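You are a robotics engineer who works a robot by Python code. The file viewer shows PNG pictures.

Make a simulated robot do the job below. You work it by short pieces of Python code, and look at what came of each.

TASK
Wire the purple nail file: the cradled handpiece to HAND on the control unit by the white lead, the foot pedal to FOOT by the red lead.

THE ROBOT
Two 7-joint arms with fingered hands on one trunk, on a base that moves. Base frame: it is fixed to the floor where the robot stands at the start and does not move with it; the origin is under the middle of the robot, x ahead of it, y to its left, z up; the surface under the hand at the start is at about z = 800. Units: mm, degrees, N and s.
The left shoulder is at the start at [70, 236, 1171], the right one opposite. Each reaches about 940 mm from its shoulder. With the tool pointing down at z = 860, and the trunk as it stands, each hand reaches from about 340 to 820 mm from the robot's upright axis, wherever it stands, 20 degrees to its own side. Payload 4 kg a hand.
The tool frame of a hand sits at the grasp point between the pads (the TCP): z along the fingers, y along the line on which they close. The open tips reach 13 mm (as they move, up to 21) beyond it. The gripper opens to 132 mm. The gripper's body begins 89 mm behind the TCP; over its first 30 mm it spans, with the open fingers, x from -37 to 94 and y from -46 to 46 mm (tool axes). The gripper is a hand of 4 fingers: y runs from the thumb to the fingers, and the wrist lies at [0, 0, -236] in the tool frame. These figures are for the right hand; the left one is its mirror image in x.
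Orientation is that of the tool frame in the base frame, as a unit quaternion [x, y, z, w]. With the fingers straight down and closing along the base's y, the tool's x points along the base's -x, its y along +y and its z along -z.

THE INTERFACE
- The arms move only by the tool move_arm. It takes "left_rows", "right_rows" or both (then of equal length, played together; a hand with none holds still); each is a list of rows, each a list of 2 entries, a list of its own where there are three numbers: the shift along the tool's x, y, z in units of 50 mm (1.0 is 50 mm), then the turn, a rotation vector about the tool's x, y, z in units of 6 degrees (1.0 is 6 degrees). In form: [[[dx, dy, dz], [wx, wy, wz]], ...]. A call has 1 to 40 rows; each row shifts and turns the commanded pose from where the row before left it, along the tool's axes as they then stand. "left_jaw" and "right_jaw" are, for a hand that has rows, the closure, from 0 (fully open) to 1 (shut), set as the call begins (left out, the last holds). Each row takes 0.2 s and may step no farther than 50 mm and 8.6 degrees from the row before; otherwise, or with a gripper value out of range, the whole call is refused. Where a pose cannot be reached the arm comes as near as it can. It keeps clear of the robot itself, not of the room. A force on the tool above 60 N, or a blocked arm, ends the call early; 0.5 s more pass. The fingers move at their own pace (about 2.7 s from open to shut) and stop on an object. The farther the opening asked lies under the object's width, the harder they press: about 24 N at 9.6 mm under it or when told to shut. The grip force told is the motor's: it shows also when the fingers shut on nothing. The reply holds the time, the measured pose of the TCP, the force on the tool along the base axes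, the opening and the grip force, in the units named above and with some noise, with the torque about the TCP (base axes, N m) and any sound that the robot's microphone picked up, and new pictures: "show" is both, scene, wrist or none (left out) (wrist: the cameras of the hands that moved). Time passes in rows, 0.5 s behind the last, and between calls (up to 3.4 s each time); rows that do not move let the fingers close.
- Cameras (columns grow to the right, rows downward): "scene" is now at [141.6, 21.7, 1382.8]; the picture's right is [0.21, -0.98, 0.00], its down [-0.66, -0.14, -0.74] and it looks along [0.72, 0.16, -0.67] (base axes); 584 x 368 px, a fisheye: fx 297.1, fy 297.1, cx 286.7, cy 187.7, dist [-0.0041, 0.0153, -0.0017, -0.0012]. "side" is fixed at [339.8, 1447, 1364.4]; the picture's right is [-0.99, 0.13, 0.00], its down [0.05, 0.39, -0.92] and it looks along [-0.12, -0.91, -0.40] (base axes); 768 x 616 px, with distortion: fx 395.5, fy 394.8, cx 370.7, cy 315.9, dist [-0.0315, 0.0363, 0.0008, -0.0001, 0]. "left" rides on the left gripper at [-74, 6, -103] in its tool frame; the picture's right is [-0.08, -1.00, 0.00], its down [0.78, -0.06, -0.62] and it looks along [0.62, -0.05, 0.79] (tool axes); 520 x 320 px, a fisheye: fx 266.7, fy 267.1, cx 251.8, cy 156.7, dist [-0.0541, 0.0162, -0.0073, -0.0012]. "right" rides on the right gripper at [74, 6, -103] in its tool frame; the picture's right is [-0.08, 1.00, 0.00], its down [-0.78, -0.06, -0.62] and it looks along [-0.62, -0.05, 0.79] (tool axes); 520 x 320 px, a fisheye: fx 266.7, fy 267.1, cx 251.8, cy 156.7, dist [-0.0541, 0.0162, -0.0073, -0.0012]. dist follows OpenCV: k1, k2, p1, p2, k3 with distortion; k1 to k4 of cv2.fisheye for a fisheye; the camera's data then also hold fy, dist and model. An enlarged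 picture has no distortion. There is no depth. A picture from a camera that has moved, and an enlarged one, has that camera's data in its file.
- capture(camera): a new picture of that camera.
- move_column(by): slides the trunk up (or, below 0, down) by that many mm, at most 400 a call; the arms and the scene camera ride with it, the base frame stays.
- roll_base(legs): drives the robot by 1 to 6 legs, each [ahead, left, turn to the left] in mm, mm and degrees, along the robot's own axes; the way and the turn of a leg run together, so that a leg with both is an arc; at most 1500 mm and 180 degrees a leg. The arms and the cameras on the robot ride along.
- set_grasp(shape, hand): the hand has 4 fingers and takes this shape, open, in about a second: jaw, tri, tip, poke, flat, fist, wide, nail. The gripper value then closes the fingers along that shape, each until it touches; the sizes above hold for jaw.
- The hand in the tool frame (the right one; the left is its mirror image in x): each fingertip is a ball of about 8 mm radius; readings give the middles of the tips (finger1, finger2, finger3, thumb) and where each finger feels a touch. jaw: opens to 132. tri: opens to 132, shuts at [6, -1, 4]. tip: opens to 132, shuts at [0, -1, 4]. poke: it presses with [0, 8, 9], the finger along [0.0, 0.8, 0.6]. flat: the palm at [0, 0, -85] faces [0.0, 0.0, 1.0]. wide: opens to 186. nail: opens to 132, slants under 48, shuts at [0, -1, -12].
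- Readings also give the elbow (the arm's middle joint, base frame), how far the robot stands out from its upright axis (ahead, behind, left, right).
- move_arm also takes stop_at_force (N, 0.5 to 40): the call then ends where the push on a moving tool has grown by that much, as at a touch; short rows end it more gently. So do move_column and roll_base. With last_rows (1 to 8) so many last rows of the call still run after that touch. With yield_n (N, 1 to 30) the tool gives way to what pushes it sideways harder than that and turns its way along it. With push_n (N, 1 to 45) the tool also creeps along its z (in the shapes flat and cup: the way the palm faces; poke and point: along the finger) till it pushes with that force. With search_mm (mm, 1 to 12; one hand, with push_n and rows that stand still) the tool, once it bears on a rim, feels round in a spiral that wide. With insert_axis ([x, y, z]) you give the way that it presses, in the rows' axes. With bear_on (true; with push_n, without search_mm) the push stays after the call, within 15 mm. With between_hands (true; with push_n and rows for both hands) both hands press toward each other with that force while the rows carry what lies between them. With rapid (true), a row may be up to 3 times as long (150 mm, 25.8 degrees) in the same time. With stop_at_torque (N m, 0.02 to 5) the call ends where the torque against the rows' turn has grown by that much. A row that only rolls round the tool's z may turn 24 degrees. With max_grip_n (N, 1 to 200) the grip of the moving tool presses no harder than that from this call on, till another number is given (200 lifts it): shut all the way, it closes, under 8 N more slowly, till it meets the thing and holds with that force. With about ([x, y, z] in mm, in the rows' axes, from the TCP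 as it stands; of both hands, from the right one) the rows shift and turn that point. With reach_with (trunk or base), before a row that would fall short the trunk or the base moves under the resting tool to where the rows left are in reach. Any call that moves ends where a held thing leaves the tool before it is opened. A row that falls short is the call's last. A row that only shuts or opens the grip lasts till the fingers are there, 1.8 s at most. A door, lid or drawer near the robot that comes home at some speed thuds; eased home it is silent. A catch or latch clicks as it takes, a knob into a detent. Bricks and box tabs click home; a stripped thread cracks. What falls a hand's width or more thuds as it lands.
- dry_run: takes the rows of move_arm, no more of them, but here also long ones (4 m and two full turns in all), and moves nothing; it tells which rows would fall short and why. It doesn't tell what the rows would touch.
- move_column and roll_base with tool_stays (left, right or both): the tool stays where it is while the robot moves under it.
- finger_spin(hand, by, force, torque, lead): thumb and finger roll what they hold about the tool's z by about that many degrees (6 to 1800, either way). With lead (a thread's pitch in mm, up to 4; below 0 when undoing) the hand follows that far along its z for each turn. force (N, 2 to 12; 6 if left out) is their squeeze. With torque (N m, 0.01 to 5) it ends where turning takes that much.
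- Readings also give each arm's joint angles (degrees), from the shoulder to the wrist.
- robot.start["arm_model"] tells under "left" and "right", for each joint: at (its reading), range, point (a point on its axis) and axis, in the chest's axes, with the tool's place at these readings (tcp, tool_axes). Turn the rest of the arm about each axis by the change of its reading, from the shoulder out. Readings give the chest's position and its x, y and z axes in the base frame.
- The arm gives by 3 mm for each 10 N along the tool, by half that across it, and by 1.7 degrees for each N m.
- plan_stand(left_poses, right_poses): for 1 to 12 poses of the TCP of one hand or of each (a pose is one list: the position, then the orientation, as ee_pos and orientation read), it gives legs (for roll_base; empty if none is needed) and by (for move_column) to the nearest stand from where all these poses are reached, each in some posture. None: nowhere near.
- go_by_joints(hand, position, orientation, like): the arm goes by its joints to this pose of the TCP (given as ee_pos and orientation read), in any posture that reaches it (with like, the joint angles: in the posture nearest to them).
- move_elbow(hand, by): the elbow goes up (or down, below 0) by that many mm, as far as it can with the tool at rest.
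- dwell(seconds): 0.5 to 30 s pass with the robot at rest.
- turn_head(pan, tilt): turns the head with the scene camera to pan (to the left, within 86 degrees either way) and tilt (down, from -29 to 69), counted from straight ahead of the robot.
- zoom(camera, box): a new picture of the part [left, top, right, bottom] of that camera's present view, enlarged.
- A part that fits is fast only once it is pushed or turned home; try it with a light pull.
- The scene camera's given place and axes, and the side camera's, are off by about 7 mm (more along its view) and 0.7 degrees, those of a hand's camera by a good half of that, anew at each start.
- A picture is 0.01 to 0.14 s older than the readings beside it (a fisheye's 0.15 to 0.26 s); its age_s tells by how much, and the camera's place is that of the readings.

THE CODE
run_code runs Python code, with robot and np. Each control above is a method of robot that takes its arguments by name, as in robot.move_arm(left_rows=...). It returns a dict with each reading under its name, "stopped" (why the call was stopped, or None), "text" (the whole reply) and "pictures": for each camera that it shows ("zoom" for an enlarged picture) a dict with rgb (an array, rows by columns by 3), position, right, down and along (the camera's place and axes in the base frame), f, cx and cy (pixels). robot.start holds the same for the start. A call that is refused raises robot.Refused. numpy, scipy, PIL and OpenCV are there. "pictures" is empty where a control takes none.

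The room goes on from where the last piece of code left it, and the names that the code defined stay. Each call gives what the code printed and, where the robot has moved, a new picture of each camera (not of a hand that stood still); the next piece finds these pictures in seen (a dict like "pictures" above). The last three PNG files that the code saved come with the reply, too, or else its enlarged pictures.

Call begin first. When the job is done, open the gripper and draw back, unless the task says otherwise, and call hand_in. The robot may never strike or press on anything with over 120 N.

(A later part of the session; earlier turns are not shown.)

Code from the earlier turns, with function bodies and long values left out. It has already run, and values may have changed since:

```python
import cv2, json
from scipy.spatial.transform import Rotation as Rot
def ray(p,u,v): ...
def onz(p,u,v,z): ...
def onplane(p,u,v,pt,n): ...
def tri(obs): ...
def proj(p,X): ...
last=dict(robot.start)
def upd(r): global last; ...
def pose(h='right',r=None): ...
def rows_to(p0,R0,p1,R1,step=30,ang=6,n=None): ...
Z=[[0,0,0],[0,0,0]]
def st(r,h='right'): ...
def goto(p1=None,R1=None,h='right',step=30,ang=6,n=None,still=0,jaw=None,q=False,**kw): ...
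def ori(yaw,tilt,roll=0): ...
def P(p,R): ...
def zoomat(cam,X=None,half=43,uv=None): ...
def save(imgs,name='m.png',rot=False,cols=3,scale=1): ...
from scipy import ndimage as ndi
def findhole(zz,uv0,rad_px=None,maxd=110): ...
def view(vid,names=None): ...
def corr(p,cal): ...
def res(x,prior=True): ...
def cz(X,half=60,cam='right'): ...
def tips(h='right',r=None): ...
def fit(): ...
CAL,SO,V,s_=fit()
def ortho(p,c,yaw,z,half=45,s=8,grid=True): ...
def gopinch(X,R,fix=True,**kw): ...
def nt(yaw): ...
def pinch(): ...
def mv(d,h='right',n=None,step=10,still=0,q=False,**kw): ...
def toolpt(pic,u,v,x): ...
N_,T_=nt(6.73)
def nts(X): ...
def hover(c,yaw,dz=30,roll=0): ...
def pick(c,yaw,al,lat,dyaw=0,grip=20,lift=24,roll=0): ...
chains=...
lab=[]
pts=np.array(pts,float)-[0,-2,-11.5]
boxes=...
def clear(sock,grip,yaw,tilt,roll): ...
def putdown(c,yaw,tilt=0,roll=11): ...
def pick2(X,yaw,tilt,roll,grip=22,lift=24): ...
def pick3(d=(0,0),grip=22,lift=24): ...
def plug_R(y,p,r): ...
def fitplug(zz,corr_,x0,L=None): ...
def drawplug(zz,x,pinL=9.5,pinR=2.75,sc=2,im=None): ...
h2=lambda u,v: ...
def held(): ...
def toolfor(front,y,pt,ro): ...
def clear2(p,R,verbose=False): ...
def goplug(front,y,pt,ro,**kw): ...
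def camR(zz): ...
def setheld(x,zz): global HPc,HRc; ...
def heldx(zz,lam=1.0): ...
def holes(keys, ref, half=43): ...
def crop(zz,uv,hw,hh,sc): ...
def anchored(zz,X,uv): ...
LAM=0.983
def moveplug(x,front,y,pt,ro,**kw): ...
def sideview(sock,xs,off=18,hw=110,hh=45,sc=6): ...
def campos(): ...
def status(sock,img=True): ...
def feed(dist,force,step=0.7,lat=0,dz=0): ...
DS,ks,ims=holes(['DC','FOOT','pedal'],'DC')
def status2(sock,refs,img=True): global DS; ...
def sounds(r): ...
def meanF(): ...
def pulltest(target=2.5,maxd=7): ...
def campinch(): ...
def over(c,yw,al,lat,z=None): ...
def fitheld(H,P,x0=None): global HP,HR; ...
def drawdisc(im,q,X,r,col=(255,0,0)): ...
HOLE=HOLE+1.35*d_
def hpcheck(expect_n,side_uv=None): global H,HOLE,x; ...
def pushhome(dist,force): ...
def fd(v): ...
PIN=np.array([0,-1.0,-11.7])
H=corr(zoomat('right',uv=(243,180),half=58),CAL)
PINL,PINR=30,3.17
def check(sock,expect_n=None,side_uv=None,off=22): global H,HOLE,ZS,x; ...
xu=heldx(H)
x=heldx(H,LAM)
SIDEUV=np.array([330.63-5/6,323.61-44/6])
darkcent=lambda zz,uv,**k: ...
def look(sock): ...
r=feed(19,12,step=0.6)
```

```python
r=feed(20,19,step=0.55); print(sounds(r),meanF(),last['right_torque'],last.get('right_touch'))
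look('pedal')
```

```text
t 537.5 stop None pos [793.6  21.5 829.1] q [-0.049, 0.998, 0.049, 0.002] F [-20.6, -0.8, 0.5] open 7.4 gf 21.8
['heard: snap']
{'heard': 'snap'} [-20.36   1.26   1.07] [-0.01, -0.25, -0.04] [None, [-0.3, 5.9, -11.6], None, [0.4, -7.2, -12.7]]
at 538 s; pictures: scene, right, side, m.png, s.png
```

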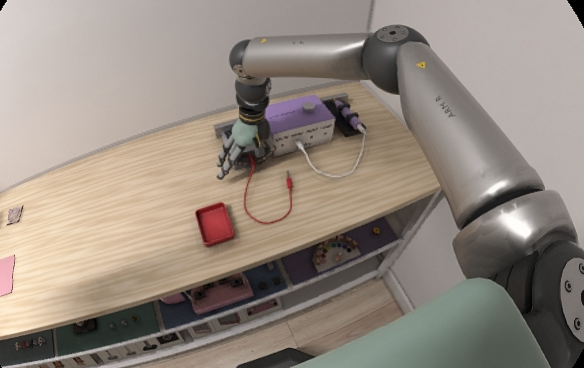

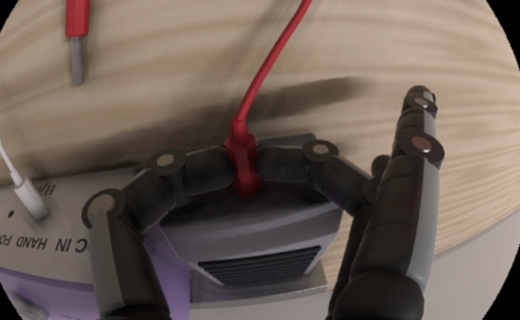

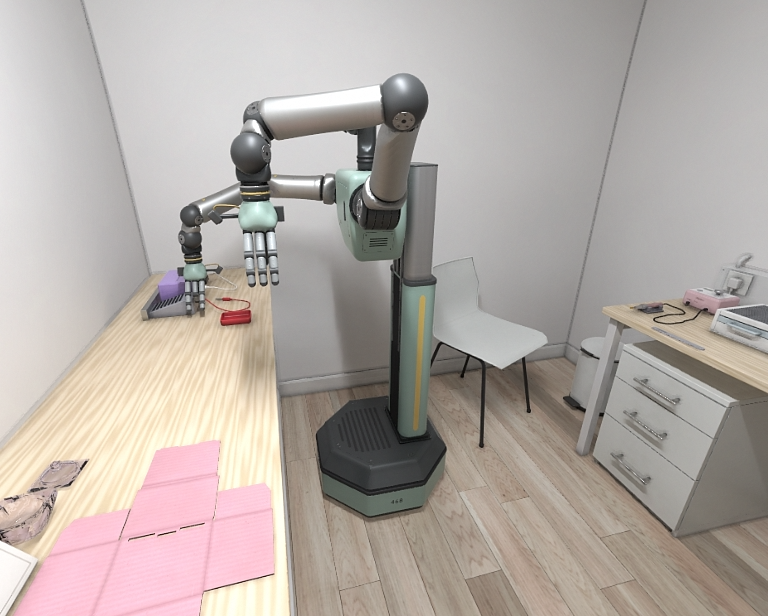

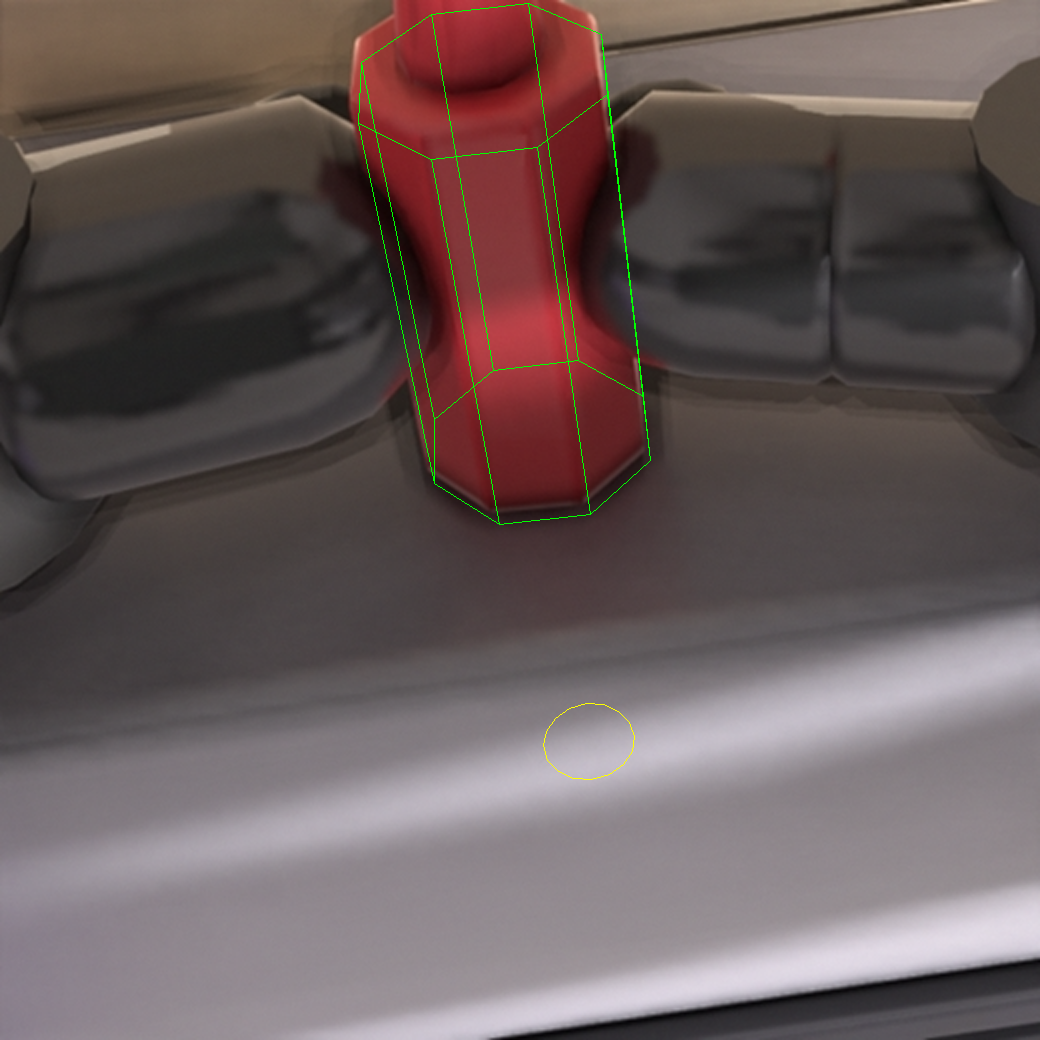

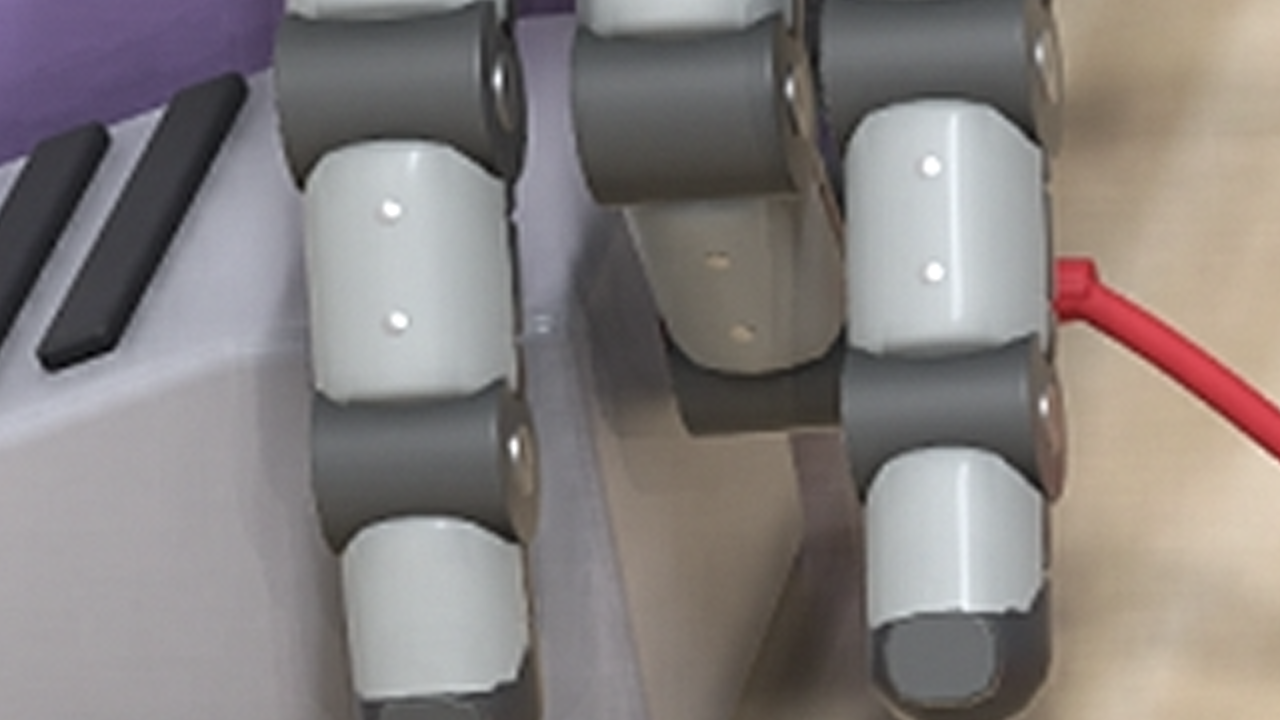

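```python
r=mv(-5*N_,step=1); print(meanF())
F=pulltest(target=2.2,maxd=8)
Ha=zoomat('right',uv=(247,195),half=60)
r=mv(1.5*N_,step=0.5); print(meanF())
r=upd(robot.move_arm(right_rows=[Z]*6,right_jaw=0.82)); st(r); print(r.get('right_touch'),meanF())
r=mv(-4*N_+[0,0,25],step=2.5,stop_at_force=4); print(sounds(r))
r=mv(-35*N_+[0,0,35],step=8,still=3)
H=cz(SO['pedal']-10*N_,half=60)
ZS=cz(SO['pedal']-20*N_,half=32,cam='side'); save([crop(ZS,proj(ZS,SO['pedal']-5*N_),130,100,4)],'s.png')
save([Ha,H],rot=True)
```

```text
t 539.4 stop None pos [793.1  21.5 829.2] q [-0.048, 0.998, 0.049, 0.002] F [-12.3, 0.7, -0.4] open 7.4 gf 22.1
[-11.47   2.27   0.45]
1.2 [-9.53  1.63  1.63] {}
2.4 [-7.3   1.42 -0.47] {}
3.6 [-2.94  0.24 -1.66] {}
4.4 [-2.18  1.53 -0.9 ] {}
5.2 [ 0.61  1.81 -0.48] {}
5.5 [ 1.46  2.23 -0.68] {}
5.8 [ 3.95  1.61 -0.91] {}
t 549.2 stop None pos [793.8  23.1 829.3] q [-0.047, 0.998, 0.049, 0.003] F [-2.1, 0.9, -0.7] open 7.4 gf 22.0
[-0.98  0.42 -0.55]
t 552.2 stop None pos [794.1  23.5 829.4] q [-0.047, 0.998, 0.051, 0.003] F [-1.1, 0.7, 0.0] open 23.5 gf 0.2
None [ 0.22 -0.33 -0.24]
t 555.5 stop None pos [788.6  20.3 856.2] q [-0.047, 0.998, 0.05, 0.005] F [-0.7, -0.1, -0.2] open 23.5 gf 0.0
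{}
t 557.6 stop None pos [754.   16.8 892.3] q [-0.047, 0.998, 0.05, 0.004] F [0.0, 1.1, 0.4] open 23.5 gf 0.1
at 558 s; pictures: scene, right, side, s.png, m.png
```

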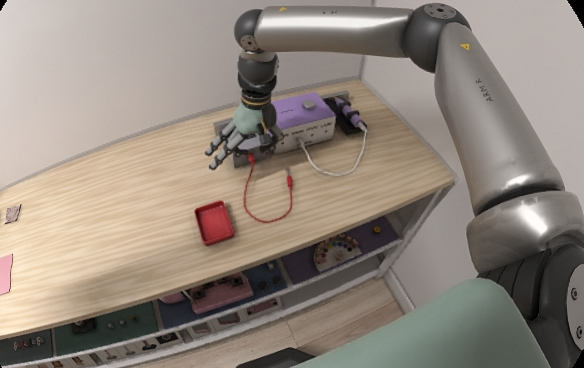

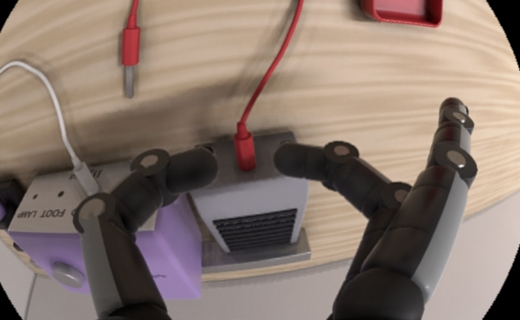

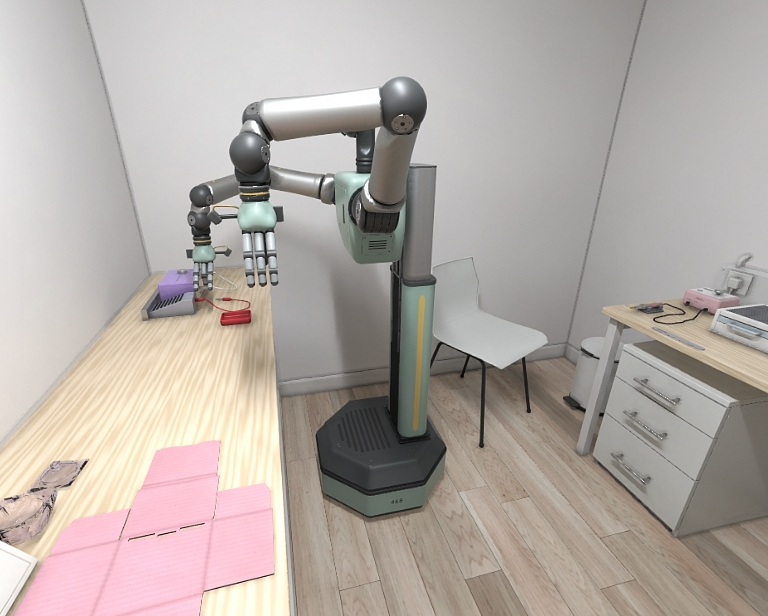

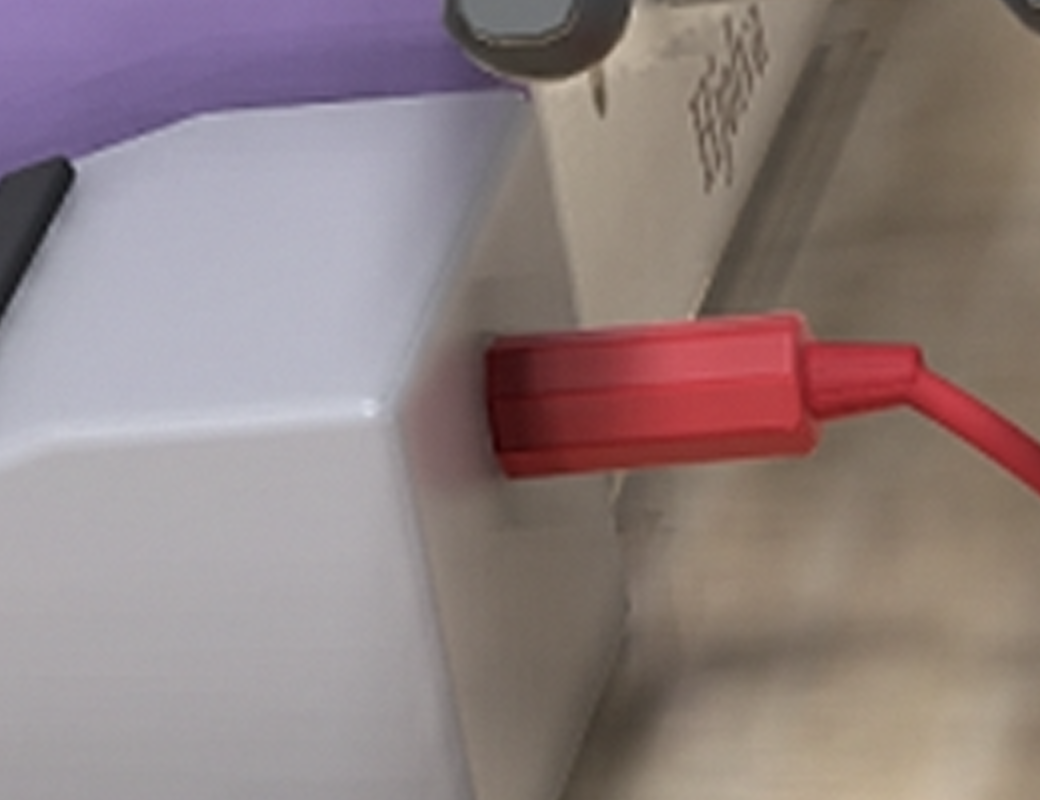

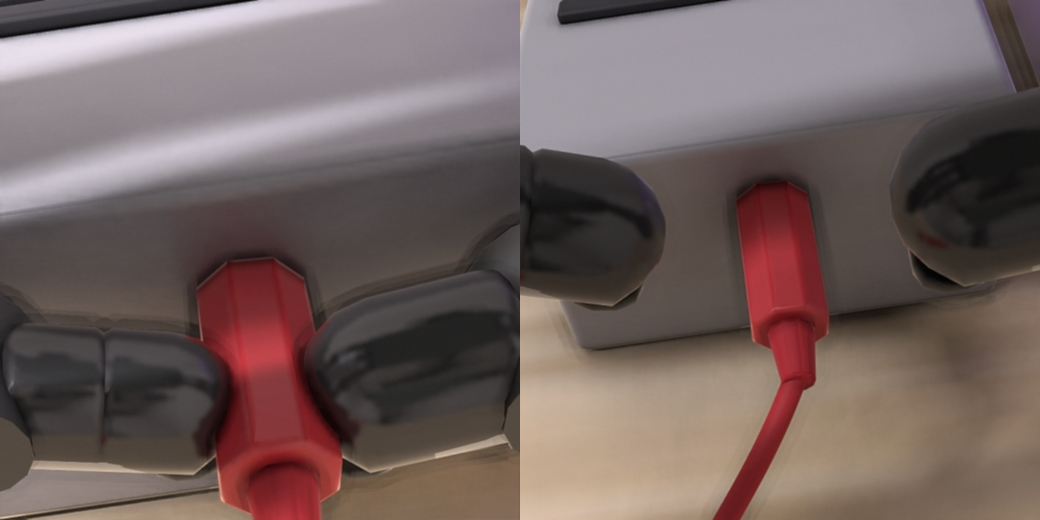

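```python
print(chains)
s_=robot.capture(camera='scene')['pictures']['scene']
a=cz(np.array([750,-110,810.]),half=100,cam='scene')
save([a['rgb']],'a.png')
```

```text
(p, c, yaw, z, half=45, s=8, grid=True)
{'f3': [([-23, 78, 4], 8.5), ([-23, 64, -20], 11), ([-23, 49, -51], 12), ([-23, 28, -88], 12)], 'f1': [([23, 78, 4], 8.5), ([23, 64, -20], 11), ([23, 49, -51], 12), ([23, 28, -88], 12)], 'mid': [([0, 10, -10.5], 8.5), ([0, 28, -19.5], 10.5), ([0, 45.6, -44.5], 11), ([0, 28, -88], 12)], 'th': [([0, -14.5, -12.7], 10), ([0, -33, -23.5], 12.5), ([0, -53, -48], 13.5), ([0, -32, -90], 14)], 'palm': [([-12, 18, -113], 28), ([-12, -18, -113], 28), ([12, -18, -113], 28), ([12, 18, -113], 28)], 'box': [([-48, 0, -115], 14), ([-48, 0, -135], 14)], 'cam': [([78, 6, -107], 17), ([40, 0, -110], 6)], 'wrist': [([0, 0, -150], 36), ([0, 0, -236], 45)]}
at 558 s; pictures: a.png
```

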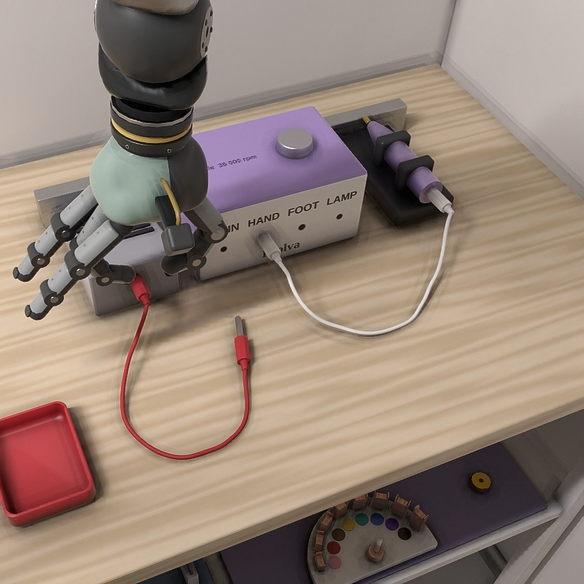

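```python
print(pts[:3], lab[:3], DS, HP, PIN)
PIN=np.array([0,-1,-11.7])
boxes['wplug']=([770,-220,834],[811,-207,847.3])
F0=SO['FOOT']+5*N_
res=[]
for d in [17,20,22]:
  for tl in [0,10,15,20,25,30]:
    for ry in [0,4,7]:
      row=[]
      for ro in [0,15,25,35,45,50,55]:
        Rp=Rot.from_euler('z',6.73,degrees=True)*Rot.from_euler('x',ro,degrees=True)
        R=Rp*ori(ry,tl,0)
        p=F0-d*N_-R.apply([0,-2,-11.5])
        c=clear2(p,R)[0]; row.append('%5.1f%s%s'%(c[0],c[1][0],c[2][:2]))
      print(d,tl,ry,' '.join(row))
gopinch(F0-75*N_+[0,0,70],ori(6.73,10,0),fix=False,step=15,still=3)
upd(robot.dwell(seconds=1))
V1={k:cz(SO[k]+5*N_,half=43) for k in ['DC','FOOT','LAMP']}
save(list(V1.values()))
```

```text
[[-23.    80.    15.5 ]
 [-23.    77.67  11.5 ]
 [-23.    75.33   7.5 ]] ['f3', 'f3', 'f3'] [ 3.22 -1.42 -0.31] [-16.85  -0.49 -11.14] [  0.   -1.  -11.7]
17 0 0 -12.0uf3 -11.8uf3 -11.5uf3 -11.2uf3  -9.4uf3  -9.1upa  -9.4upa
17 0 4 -12.0uf3 -11.8uf3 -11.5uf3 -11.2uf3  -9.1uf3  -9.2upa  -9.3upa
17 0 7 -12.0uf3 -11.5uf3 -10.6uf3  -9.6uf3  -8.7upa  -9.4upa  -9.2upa
17 10 0 -11.8uf3 -11.7uf3 -11.3uf3 -11.0uf3  -8.5uf3  -3.2uf3   1.1upa
17 10 4 -10.9uf3 -10.9uf3 -10.9uf3 -10.9uf3  -7.5uf3  -2.0uf3   1.2upa
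17 10 7  -7.3uf3  -7.3uf3  -7.3uf3  -7.3uf3  -6.5uf3  -1.2uf3   1.2upa
17 15 0 -11.3uf3 -11.3uf3 -11.3uf3 -10.6uf3  -7.1uf3  -1.8uf3   2.4uf3
17 15 4 -10.2uf3 -10.2uf3 -10.2uf3 -10.2uf3  -5.9uf3  -0.5uf3   3.5uf3
17 15 7  -8.1uf3  -8.1uf3  -8.1uf3  -8.1uf3  -5.2uf3   0.2uf3   3.4uth
17 20 0 -11.2uf3 -11.2uf3 -11.2uf3 -10.2uf3  -5.4uf3  -0.3uf3   3.4uf3
17 20 4 -10.0uf3 -10.0uf3 -10.0uf3 -10.0uf3  -4.2uf3   1.0uf3   4.5tth
17 20 7  -8.5uf3  -8.5uf3  -8.5uf3  -8.5uf3  -3.5uf3   1.8uf3   4.2tth
17 25 0 -11.0uf3 -11.0uf3 -11.0uf3 -10.1uf3  -3.8uf3   1.2uf3   4.3uf3
17 25 4  -9.8uf3  -9.8uf3  -9.8uf3  -9.8uf3  -2.5uf3   2.6uf3   3.7tth
17 25 7  -8.5uf3  -8.5uf3  -8.5uf3  -8.5uf3  -1.8uf3   3.3uf3   3.2tth
17 30 0 -10.6uf3 -10.6uf3 -10.6uf3  -9.7uf3  -2.1uf3   2.8uf3   3.6tth
17 30 4  -9.6uf3  -9.6uf3  -9.6uf3  -9.3uf3  -0.8uf3   3.9uf3   2.7tth
17 30 7  -8.5uf3  -8.5uf3  -8.5uf3  -8.5uf3  -0.1uf3   4.8uf3   2.1tth
20 0 0 -12.0uf3 -11.8uf3 -11.5uf3 -11.2uf3  -9.4uf3  -8.2upa  -8.5upa
20 0 4 -12.0uf3 -11.4uf3 -10.7uf3 -10.0uf3  -7.8upa  -8.3upa  -8.3upa
20 0 7  -9.4uf3  -8.5uf3  -7.6uf3  -6.6uf3  -8.1upa  -8.6upa  -8.3upa
20 10 0 -11.2uf3 -11.2uf3 -11.2uf3 -11.0uf3  -8.5uf3  -3.2uf3   1.4uf3
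20 10 4  -8.5uf3  -8.5uf3  -8.5uf3  -8.5uf3  -7.5uf3  -2.0uf3   2.8uf3
20 10 7  -4.3uf3  -4.3uf3  -4.3uf3  -4.3uf3  -4.0uf3  -0.2uf3   3.5upa
20 15 0 -11.0uf3 -11.0uf3 -11.0uf3 -10.6uf3  -7.1uf3  -1.8uf3   2.4uf3
20 15 4  -8.9uf3  -8.9uf3  -8.9uf3  -8.9uf3  -5.9uf3  -0.5uf3   4.0uf3
20 15 7  -5.1uf3  -5.1uf3  -5.1uf3  -5.1uf3  -3.8uf3   0.8uf3   5.1tth
20 20 0 -10.6uf3 -10.6uf3 -10.6uf3 -10.2uf3  -5.4uf3  -0.3uf3   3.4uf3
20 20 4  -8.9uf3  -8.9uf3  -8.9uf3  -8.9uf3  -4.2uf3   1.0uf3   4.5tth
20 20 7  -5.8uf3  -5.8uf3  -5.8uf3  -5.8uf3  -2.9uf3   2.1uf3   4.2tth
20 25 0 -10.2uf3 -10.2uf3 -10.2uf3 -10.1uf3  -3.8uf3   1.2uf3   4.4tth
20 25 4  -8.9uf3  -8.9uf3  -8.9uf3  -8.9uf3  -2.5uf3   2.6uf3   3.7tth
20 25 7  -6.3uf3  -6.3uf3  -6.3uf3  -6.3uf3  -1.5uf3   3.5uf3   3.2tth
20 30 0 -10.2uf3 -10.2uf3 -10.2uf3  -9.7uf3  -2.1uf3   2.8uf3   3.6tth
20 30 4  -8.9uf3  -8.9uf3  -8.9uf3  -8.9uf3  -0.8uf3   4.0uf3   2.7tth
20 30 7  -6.6uf3  -6.6uf3  -6.6uf3  -6.6uf3   0.1uf3   5.1uf3   2.1tth
22 0 0 -12.0uf3 -11.8uf3 -11.5uf3 -11.2uf3  -9.4uf3  -7.3upa  -7.6upa
22 0 4 -10.0uf3  -9.4uf3  -8.7uf3  -8.0uf3  -7.1upa  -7.5upa  -7.5upa
22 0 7  -7.4uf3  -6.5uf3  -5.6uf3  -4.6uf3  -7.4upa  -7.8upa  -7.5upa
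22 10 0 -10.6uf3 -10.6uf3 -10.6uf3 -10.6uf3  -8.5uf3  -3.2uf3   1.4uf3
22 10 4  -6.6uf3  -6.6uf3  -6.6uf3  -6.6uf3  -6.3uf3  -1.7uf3   3.2uf3
22 10 7  -3.4wmi  -2.3uf3  -2.3uf3  -2.3uf3  -2.1uf3   1.0uf3   5.2upa
22 15 0 -10.2uf3 -10.2uf3 -10.2uf3 -10.2uf3  -7.1uf3  -1.8uf3   2.5uf3
22 15 4  -7.4uf3  -7.4uf3  -7.4uf3  -7.4uf3  -5.7uf3  -0.5uf3   4.4uf3
22 15 7  -3.5wmi  -3.1uf3  -3.1uf3  -3.1uf3  -2.2uf3   1.7uf3   5.1tth
22 20 0 -10.0uf3 -10.0uf3 -10.0uf3 -10.0uf3  -5.4uf3  -0.3uf3   3.7uf3
22 20 4  -8.1uf3  -8.1uf3  -8.1uf3  -8.1uf3  -4.2uf3   1.0uf3   4.5tth
22 20 7  -3.8uf3  -3.8uf3  -3.8uf3  -3.8uf3  -1.7uf3   2.8uf3   4.2tth
22 25 0  -9.8uf3  -9.8uf3  -9.8uf3  -9.8uf3  -3.8uf3   1.2uf3   4.4tth
22 25 4  -8.5uf3  -8.5uf3  -8.5uf3  -8.5uf3  -2.5uf3   2.6uf3   3.7tth
22 25 7  -4.3uf3  -4.3uf3  -4.3uf3  -4.3uf3  -0.6uf3   4.1uf3   3.2tth
22 30 0  -9.8uf3  -9.8uf3  -9.8uf3  -9.7uf3  -2.1uf3   2.8uf3   3.6tth
22 30 4  -8.5uf3  -8.5uf3  -8.5uf3  -8.5uf3  -0.8uf3   4.1uf3   2.7tth
22 30 7  -4.6uf3  -4.6uf3  -4.6uf3  -4.6uf3   0.8uf3   5.5uf3   2.1tth
t 561.5 stop None pos [ 764.9 -167.6  899.7] q [-0.058, 0.994, 0.003, 0.088] F [0.0, -0.9, -0.5] open 23.7 gf 0.1
at 563 s; pictures: scene, right, side, m.png
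```

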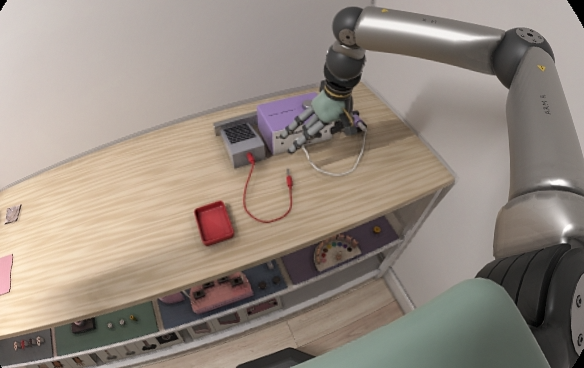

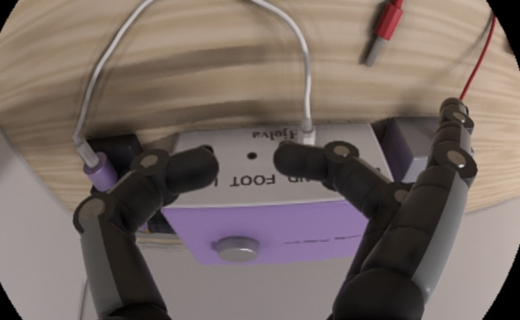

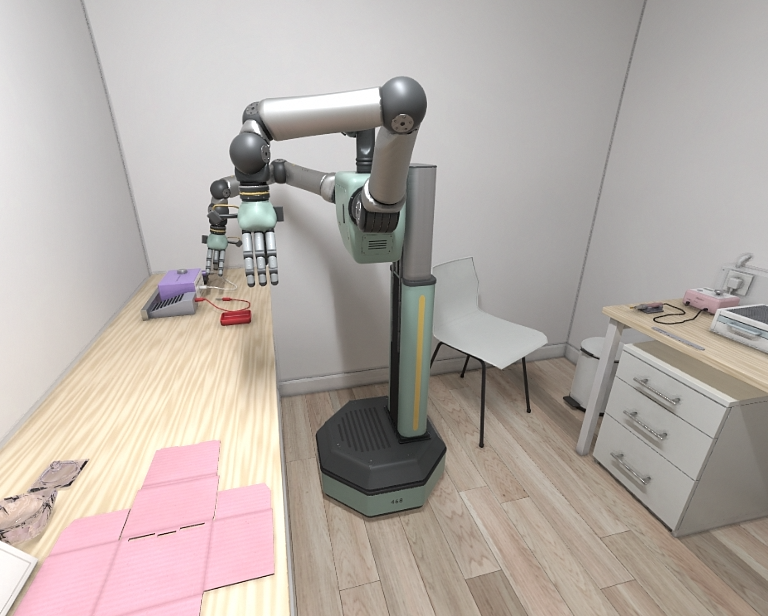

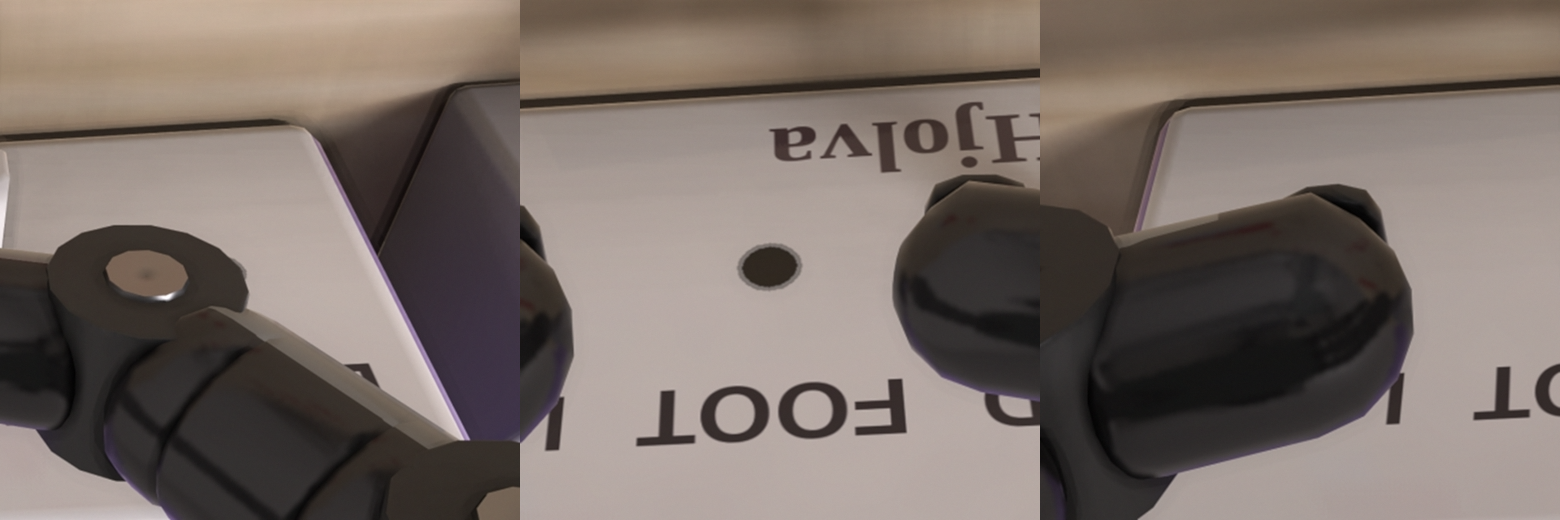

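```python
def edgeyaw(zz,z,t0,t1,n0,sign):
    # find strongest edge along N near n0 at height z
    out=[]
    g=cv2.GaussianBlur(zz['rgb'].astype(np.float32),(0,0),1.0)
    for t in np.linspace(t0,t1,15):
        ns=np.arange(n0-7,n0+7,0.1)
        P=np.array([proj(zz,n*N_+t*T_+[0,0,z]) for n in ns])
        v=np.stack([ndi.map_coordinates(g[...,c],[P[:,1],P[:,0]],order=1) for c in range(3)],1)
        s=sign(v); i=np.argmax(np.gradient(s)); out.append((t,ns[i]))
    out=np.array(out); k,b=np.polyfit(out[:,0],out[:,1],1)
    return -np.degrees(np.arctan(k)), k*-257+b, (out[:,1]-(k*out[:,0]+b)).std()
obsF=[]
def seeF():
    zz=cz(F0,half=43); dep=(F0-zz['position'])@zz['along']
    h_=findhole(zz,proj(zz,F0),rad_px=zz['f']*3.6/dep,maxd=120); print(h_)
    if h_: obsF.append((zz,h_[1],h_[2])); print('on z',nts(onz(zz,h_[1],h_[2],840.7)))
    return zz
seeF()
W1=cz(F0+15*T_,half=100)
print('bottom',edgeyaw(W1,802,-310,-225,811,lambda v:v.mean(1)))
print('top',edgeyaw(W1,888,-285,-215,811,lambda v:v[:,2]-v[:,1]))
gopinch(F0-75*N_+[0,0,95],ori(6.73,-8,0),fix=False,step=15,still=3); upd(robot.dwell(seconds=1))
a=seeF()
W2_=cz(F0+15*T_,half=100)
print('bottom',edgeyaw(W2_,802,-310,-225,811,lambda v:v.mean(1)))
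gopinch(F0-75*N_+[0,0,35],ori(6.73,20,0),fix=False,step=10,still=3); upd(robot.dwell(seconds=1))
b=seeF()
W3=cz(F0+15*T_,half=100)
save([W1,W2_,W3])
```

```text
(np.float64(14.605157475034613), np.float64(249.21254567600488), np.float64(266.45006090133984), np.float64(26.837011525470494), np.float64(19.49457921389012))
on z [ 812.31 -259.12  840.7 ]
bottom (np.float64(0.39769372975028106), np.float64(815.4871176470614), np.float64(0.5111238783775774))
top (np.float64(-0.6220440223781362), np.float64(812.5506666666681), np.float64(0.19734748983974335))
t 564.0 stop None pos [ 759.6 -168.3  923.2] q [-0.06, 0.996, -0.004, -0.071] F [-0.7, -0.2, -0.4] open 23.7 gf 0.0
(np.float64(9.592442257200258), np.float64(259.0162162162162), np.float64(248.88918918918918), np.float64(25.006744713628265), np.float64(14.145746211564507))
on z [ 809.71 -257.49  840.7 ]
bottom (np.float64(1.8429401256783937), np.float64(810.8288137254918), np.float64(3.251536022857711))
t 566.9 stop None pos [ 763.4 -166.7  863.6] q [-0.056, 0.983, 0.011, 0.175] F [1.1, 0.1, 0.1] open 23.7 gf 0.1
(np.float64(7.290417131212637), np.float64(255.9781052631579), np.float64(255.52631578947367), np.float64(29.57925549007179), np.float64(25.580657375080285))
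on z [ 809.99 -257.71  840.7 ]
at 568 s; pictures: scene, right, side, m.png
```

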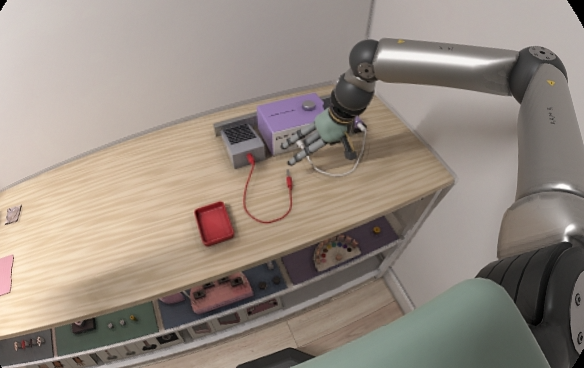

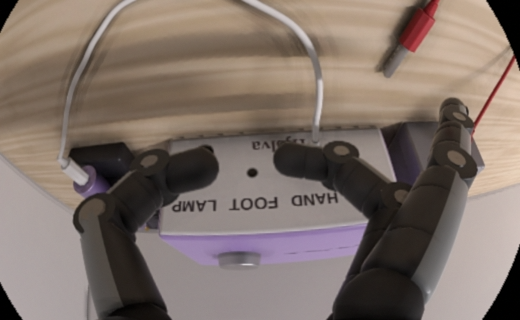

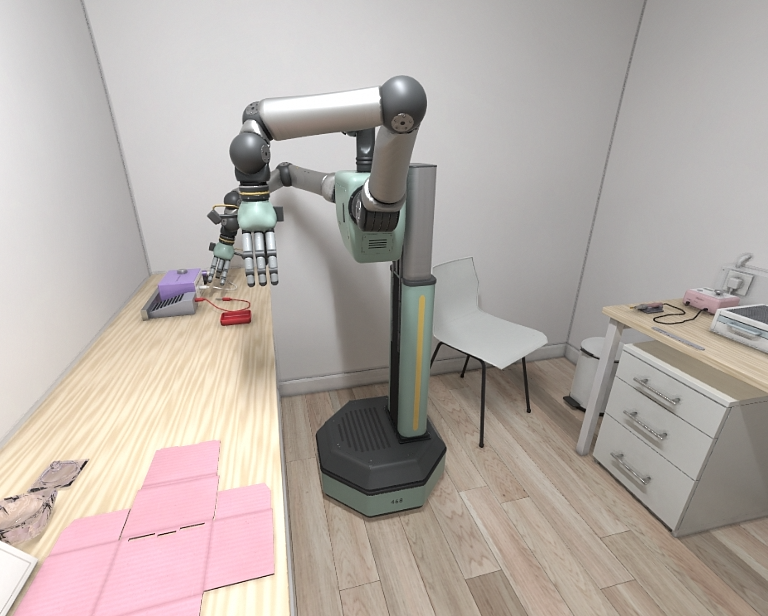

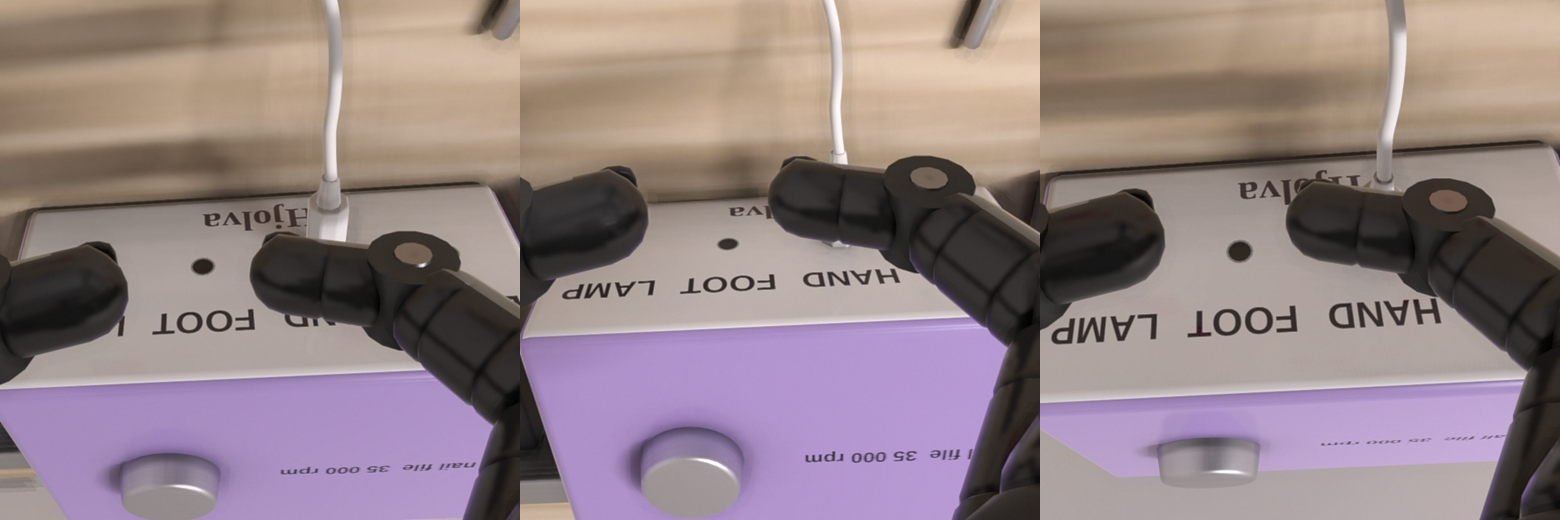

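```python
Xf,e=tri(obsF); print(nts(Xf),e)
SO['FOOT']=810.7*N_-258*T_+[0,0,840.7]; F0=SO['FOOT']
mv([0,0,30],step=10,q=True)
c0=np.array([712,-59,807.])
zz=hover(c0,0,dz=55)
zz=cz(c0,half=70)
z2=cz(c0+[0,45,0],half=140)
save([ortho(zz,c0,0,807),cv2.resize(z2['rgb'][::-1,::-1],(720,720))])
```

```text
[ 809.92 -258.06  841.39] [1.45 0.81 0.68]
t 570.6 stop None pos [711.3 -58.7 853.4] q [-0.002, 1.0, 0.001, 0.0] F [0.7, 0.0, -0.5] open 23.7 gf 0.0
pinch [711.7  -59.62 864.9 ] [104.8, 34.3, -117.3, 93.1, -70.4, 11.1, 63.1] [534.2, -267.6, 1253.9]
at 572 s; pictures: scene, right, side, m.png
```

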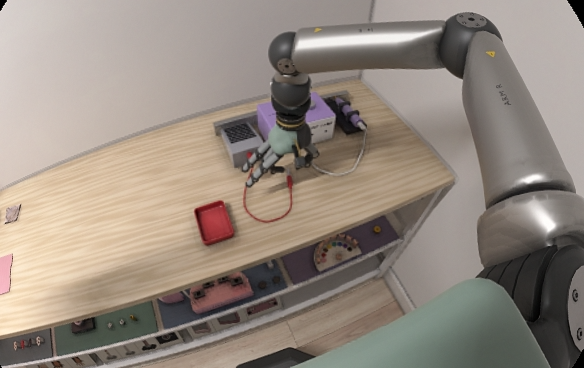

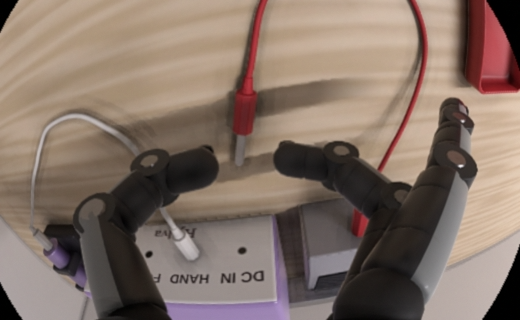

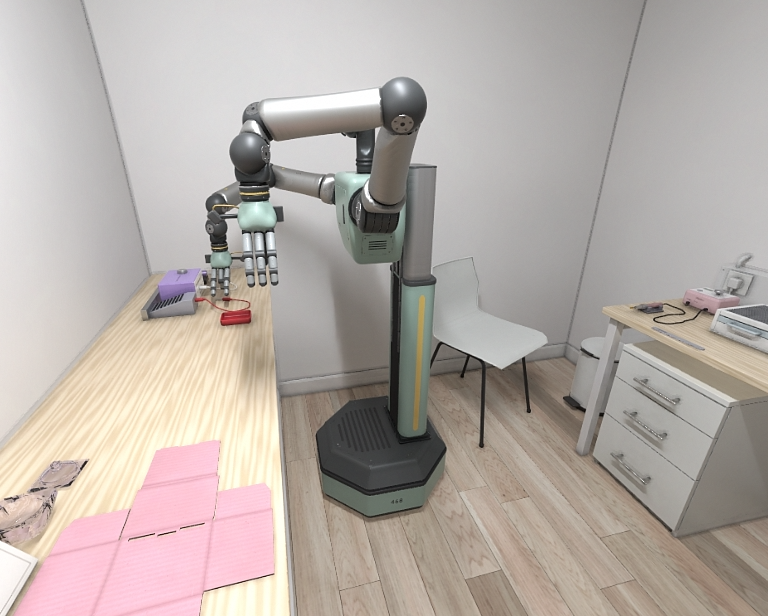

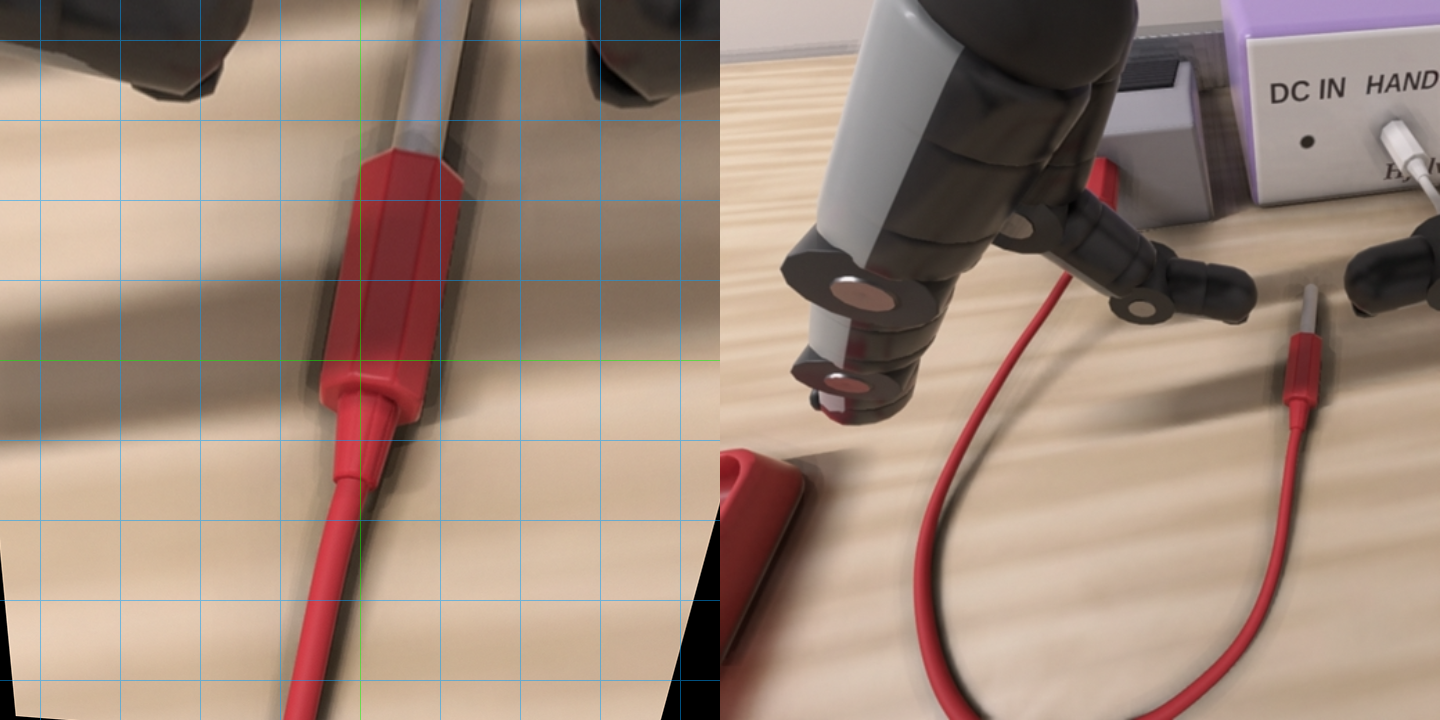

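```python
yw=-11; n_,t_=nt(yw)
front0=c0+np.array([22.5,-6.6,0])
Xp=front0-21*n_
Rk=ori(yw+5,18,4)
gopinch([Xp[0],Xp[1],845],Rk,fix=False,step=8,ang=4,still=1)
z0=pick2(Xp,yw+5,18,4)
cp=campinch()[0]; print(cp,Xp,last['right_fingertips'])
sc=cz(np.array([725,0,810.]),half=45,cam='scene')
save([z0['rgb'][::-1,::-1],ortho(z0,cp,yw,807),sc['rgb']])
```

```text
t 572.9 stop None pos [717.5 -61.8 832.2] q [0.059, 0.985, 0.024, 0.159] F [-0.1, 0.2, 0.1] open 23.7 gf 0.0
t 574.2 stop None pos [718.  -59.9 811.6] q [0.055, 0.986, 0.025, 0.154] F [0.4, -1.1, 0.0] open 23.7 gf 0.0
[713.33 -61.59 822.76] [713.89 -61.59 807.  ] [[23.0, 102.5, -11.8], [0.1, 20.1, -11.5], [-23.0, 103.3, -12.1], [-0.5, -21.8, -13.0]]
at 574 s; pictures: scene, right, side
```

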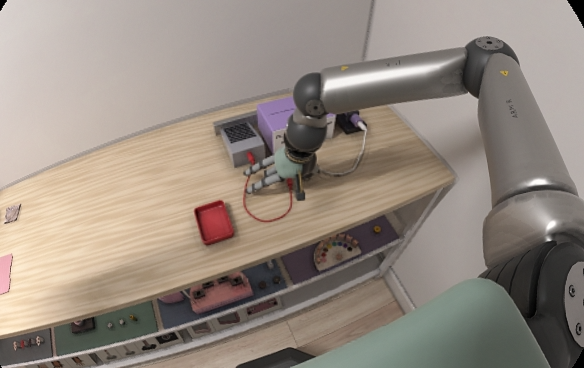

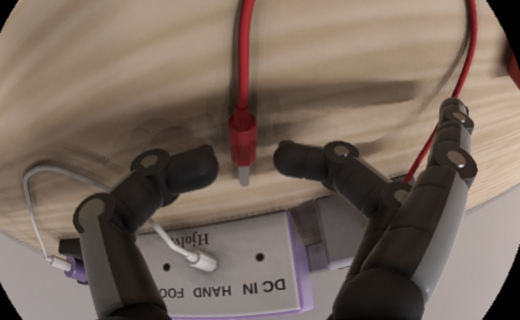

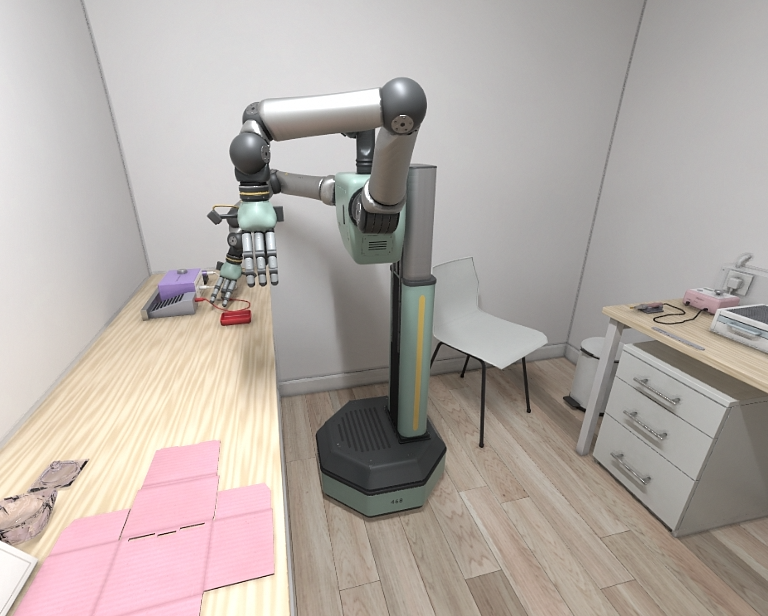

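```python
sc=cz(np.array([725,0,810.]),half=40,cam='scene')
z1=corr(zoomat('right',uv=(440,130),half=80),CAL)
im=z1['rgb'].copy()
p,R=pose()
for tp in last['right_fingertips']:
    X=p+R.apply(tp); print(X)
save([z0['rgb'][::-1,::-1],ortho(z0,cp,yw,807),sc['rgb'],z1['rgb'][::-1,::-1]],cols=2)
```

```text
[702.95  44.14 822.69]
[716.41 -40.31 823.84]
[746.47  39.58 836.88]
[712.29 -82.02 822.67]
at 574 s; pictures: m.png
```

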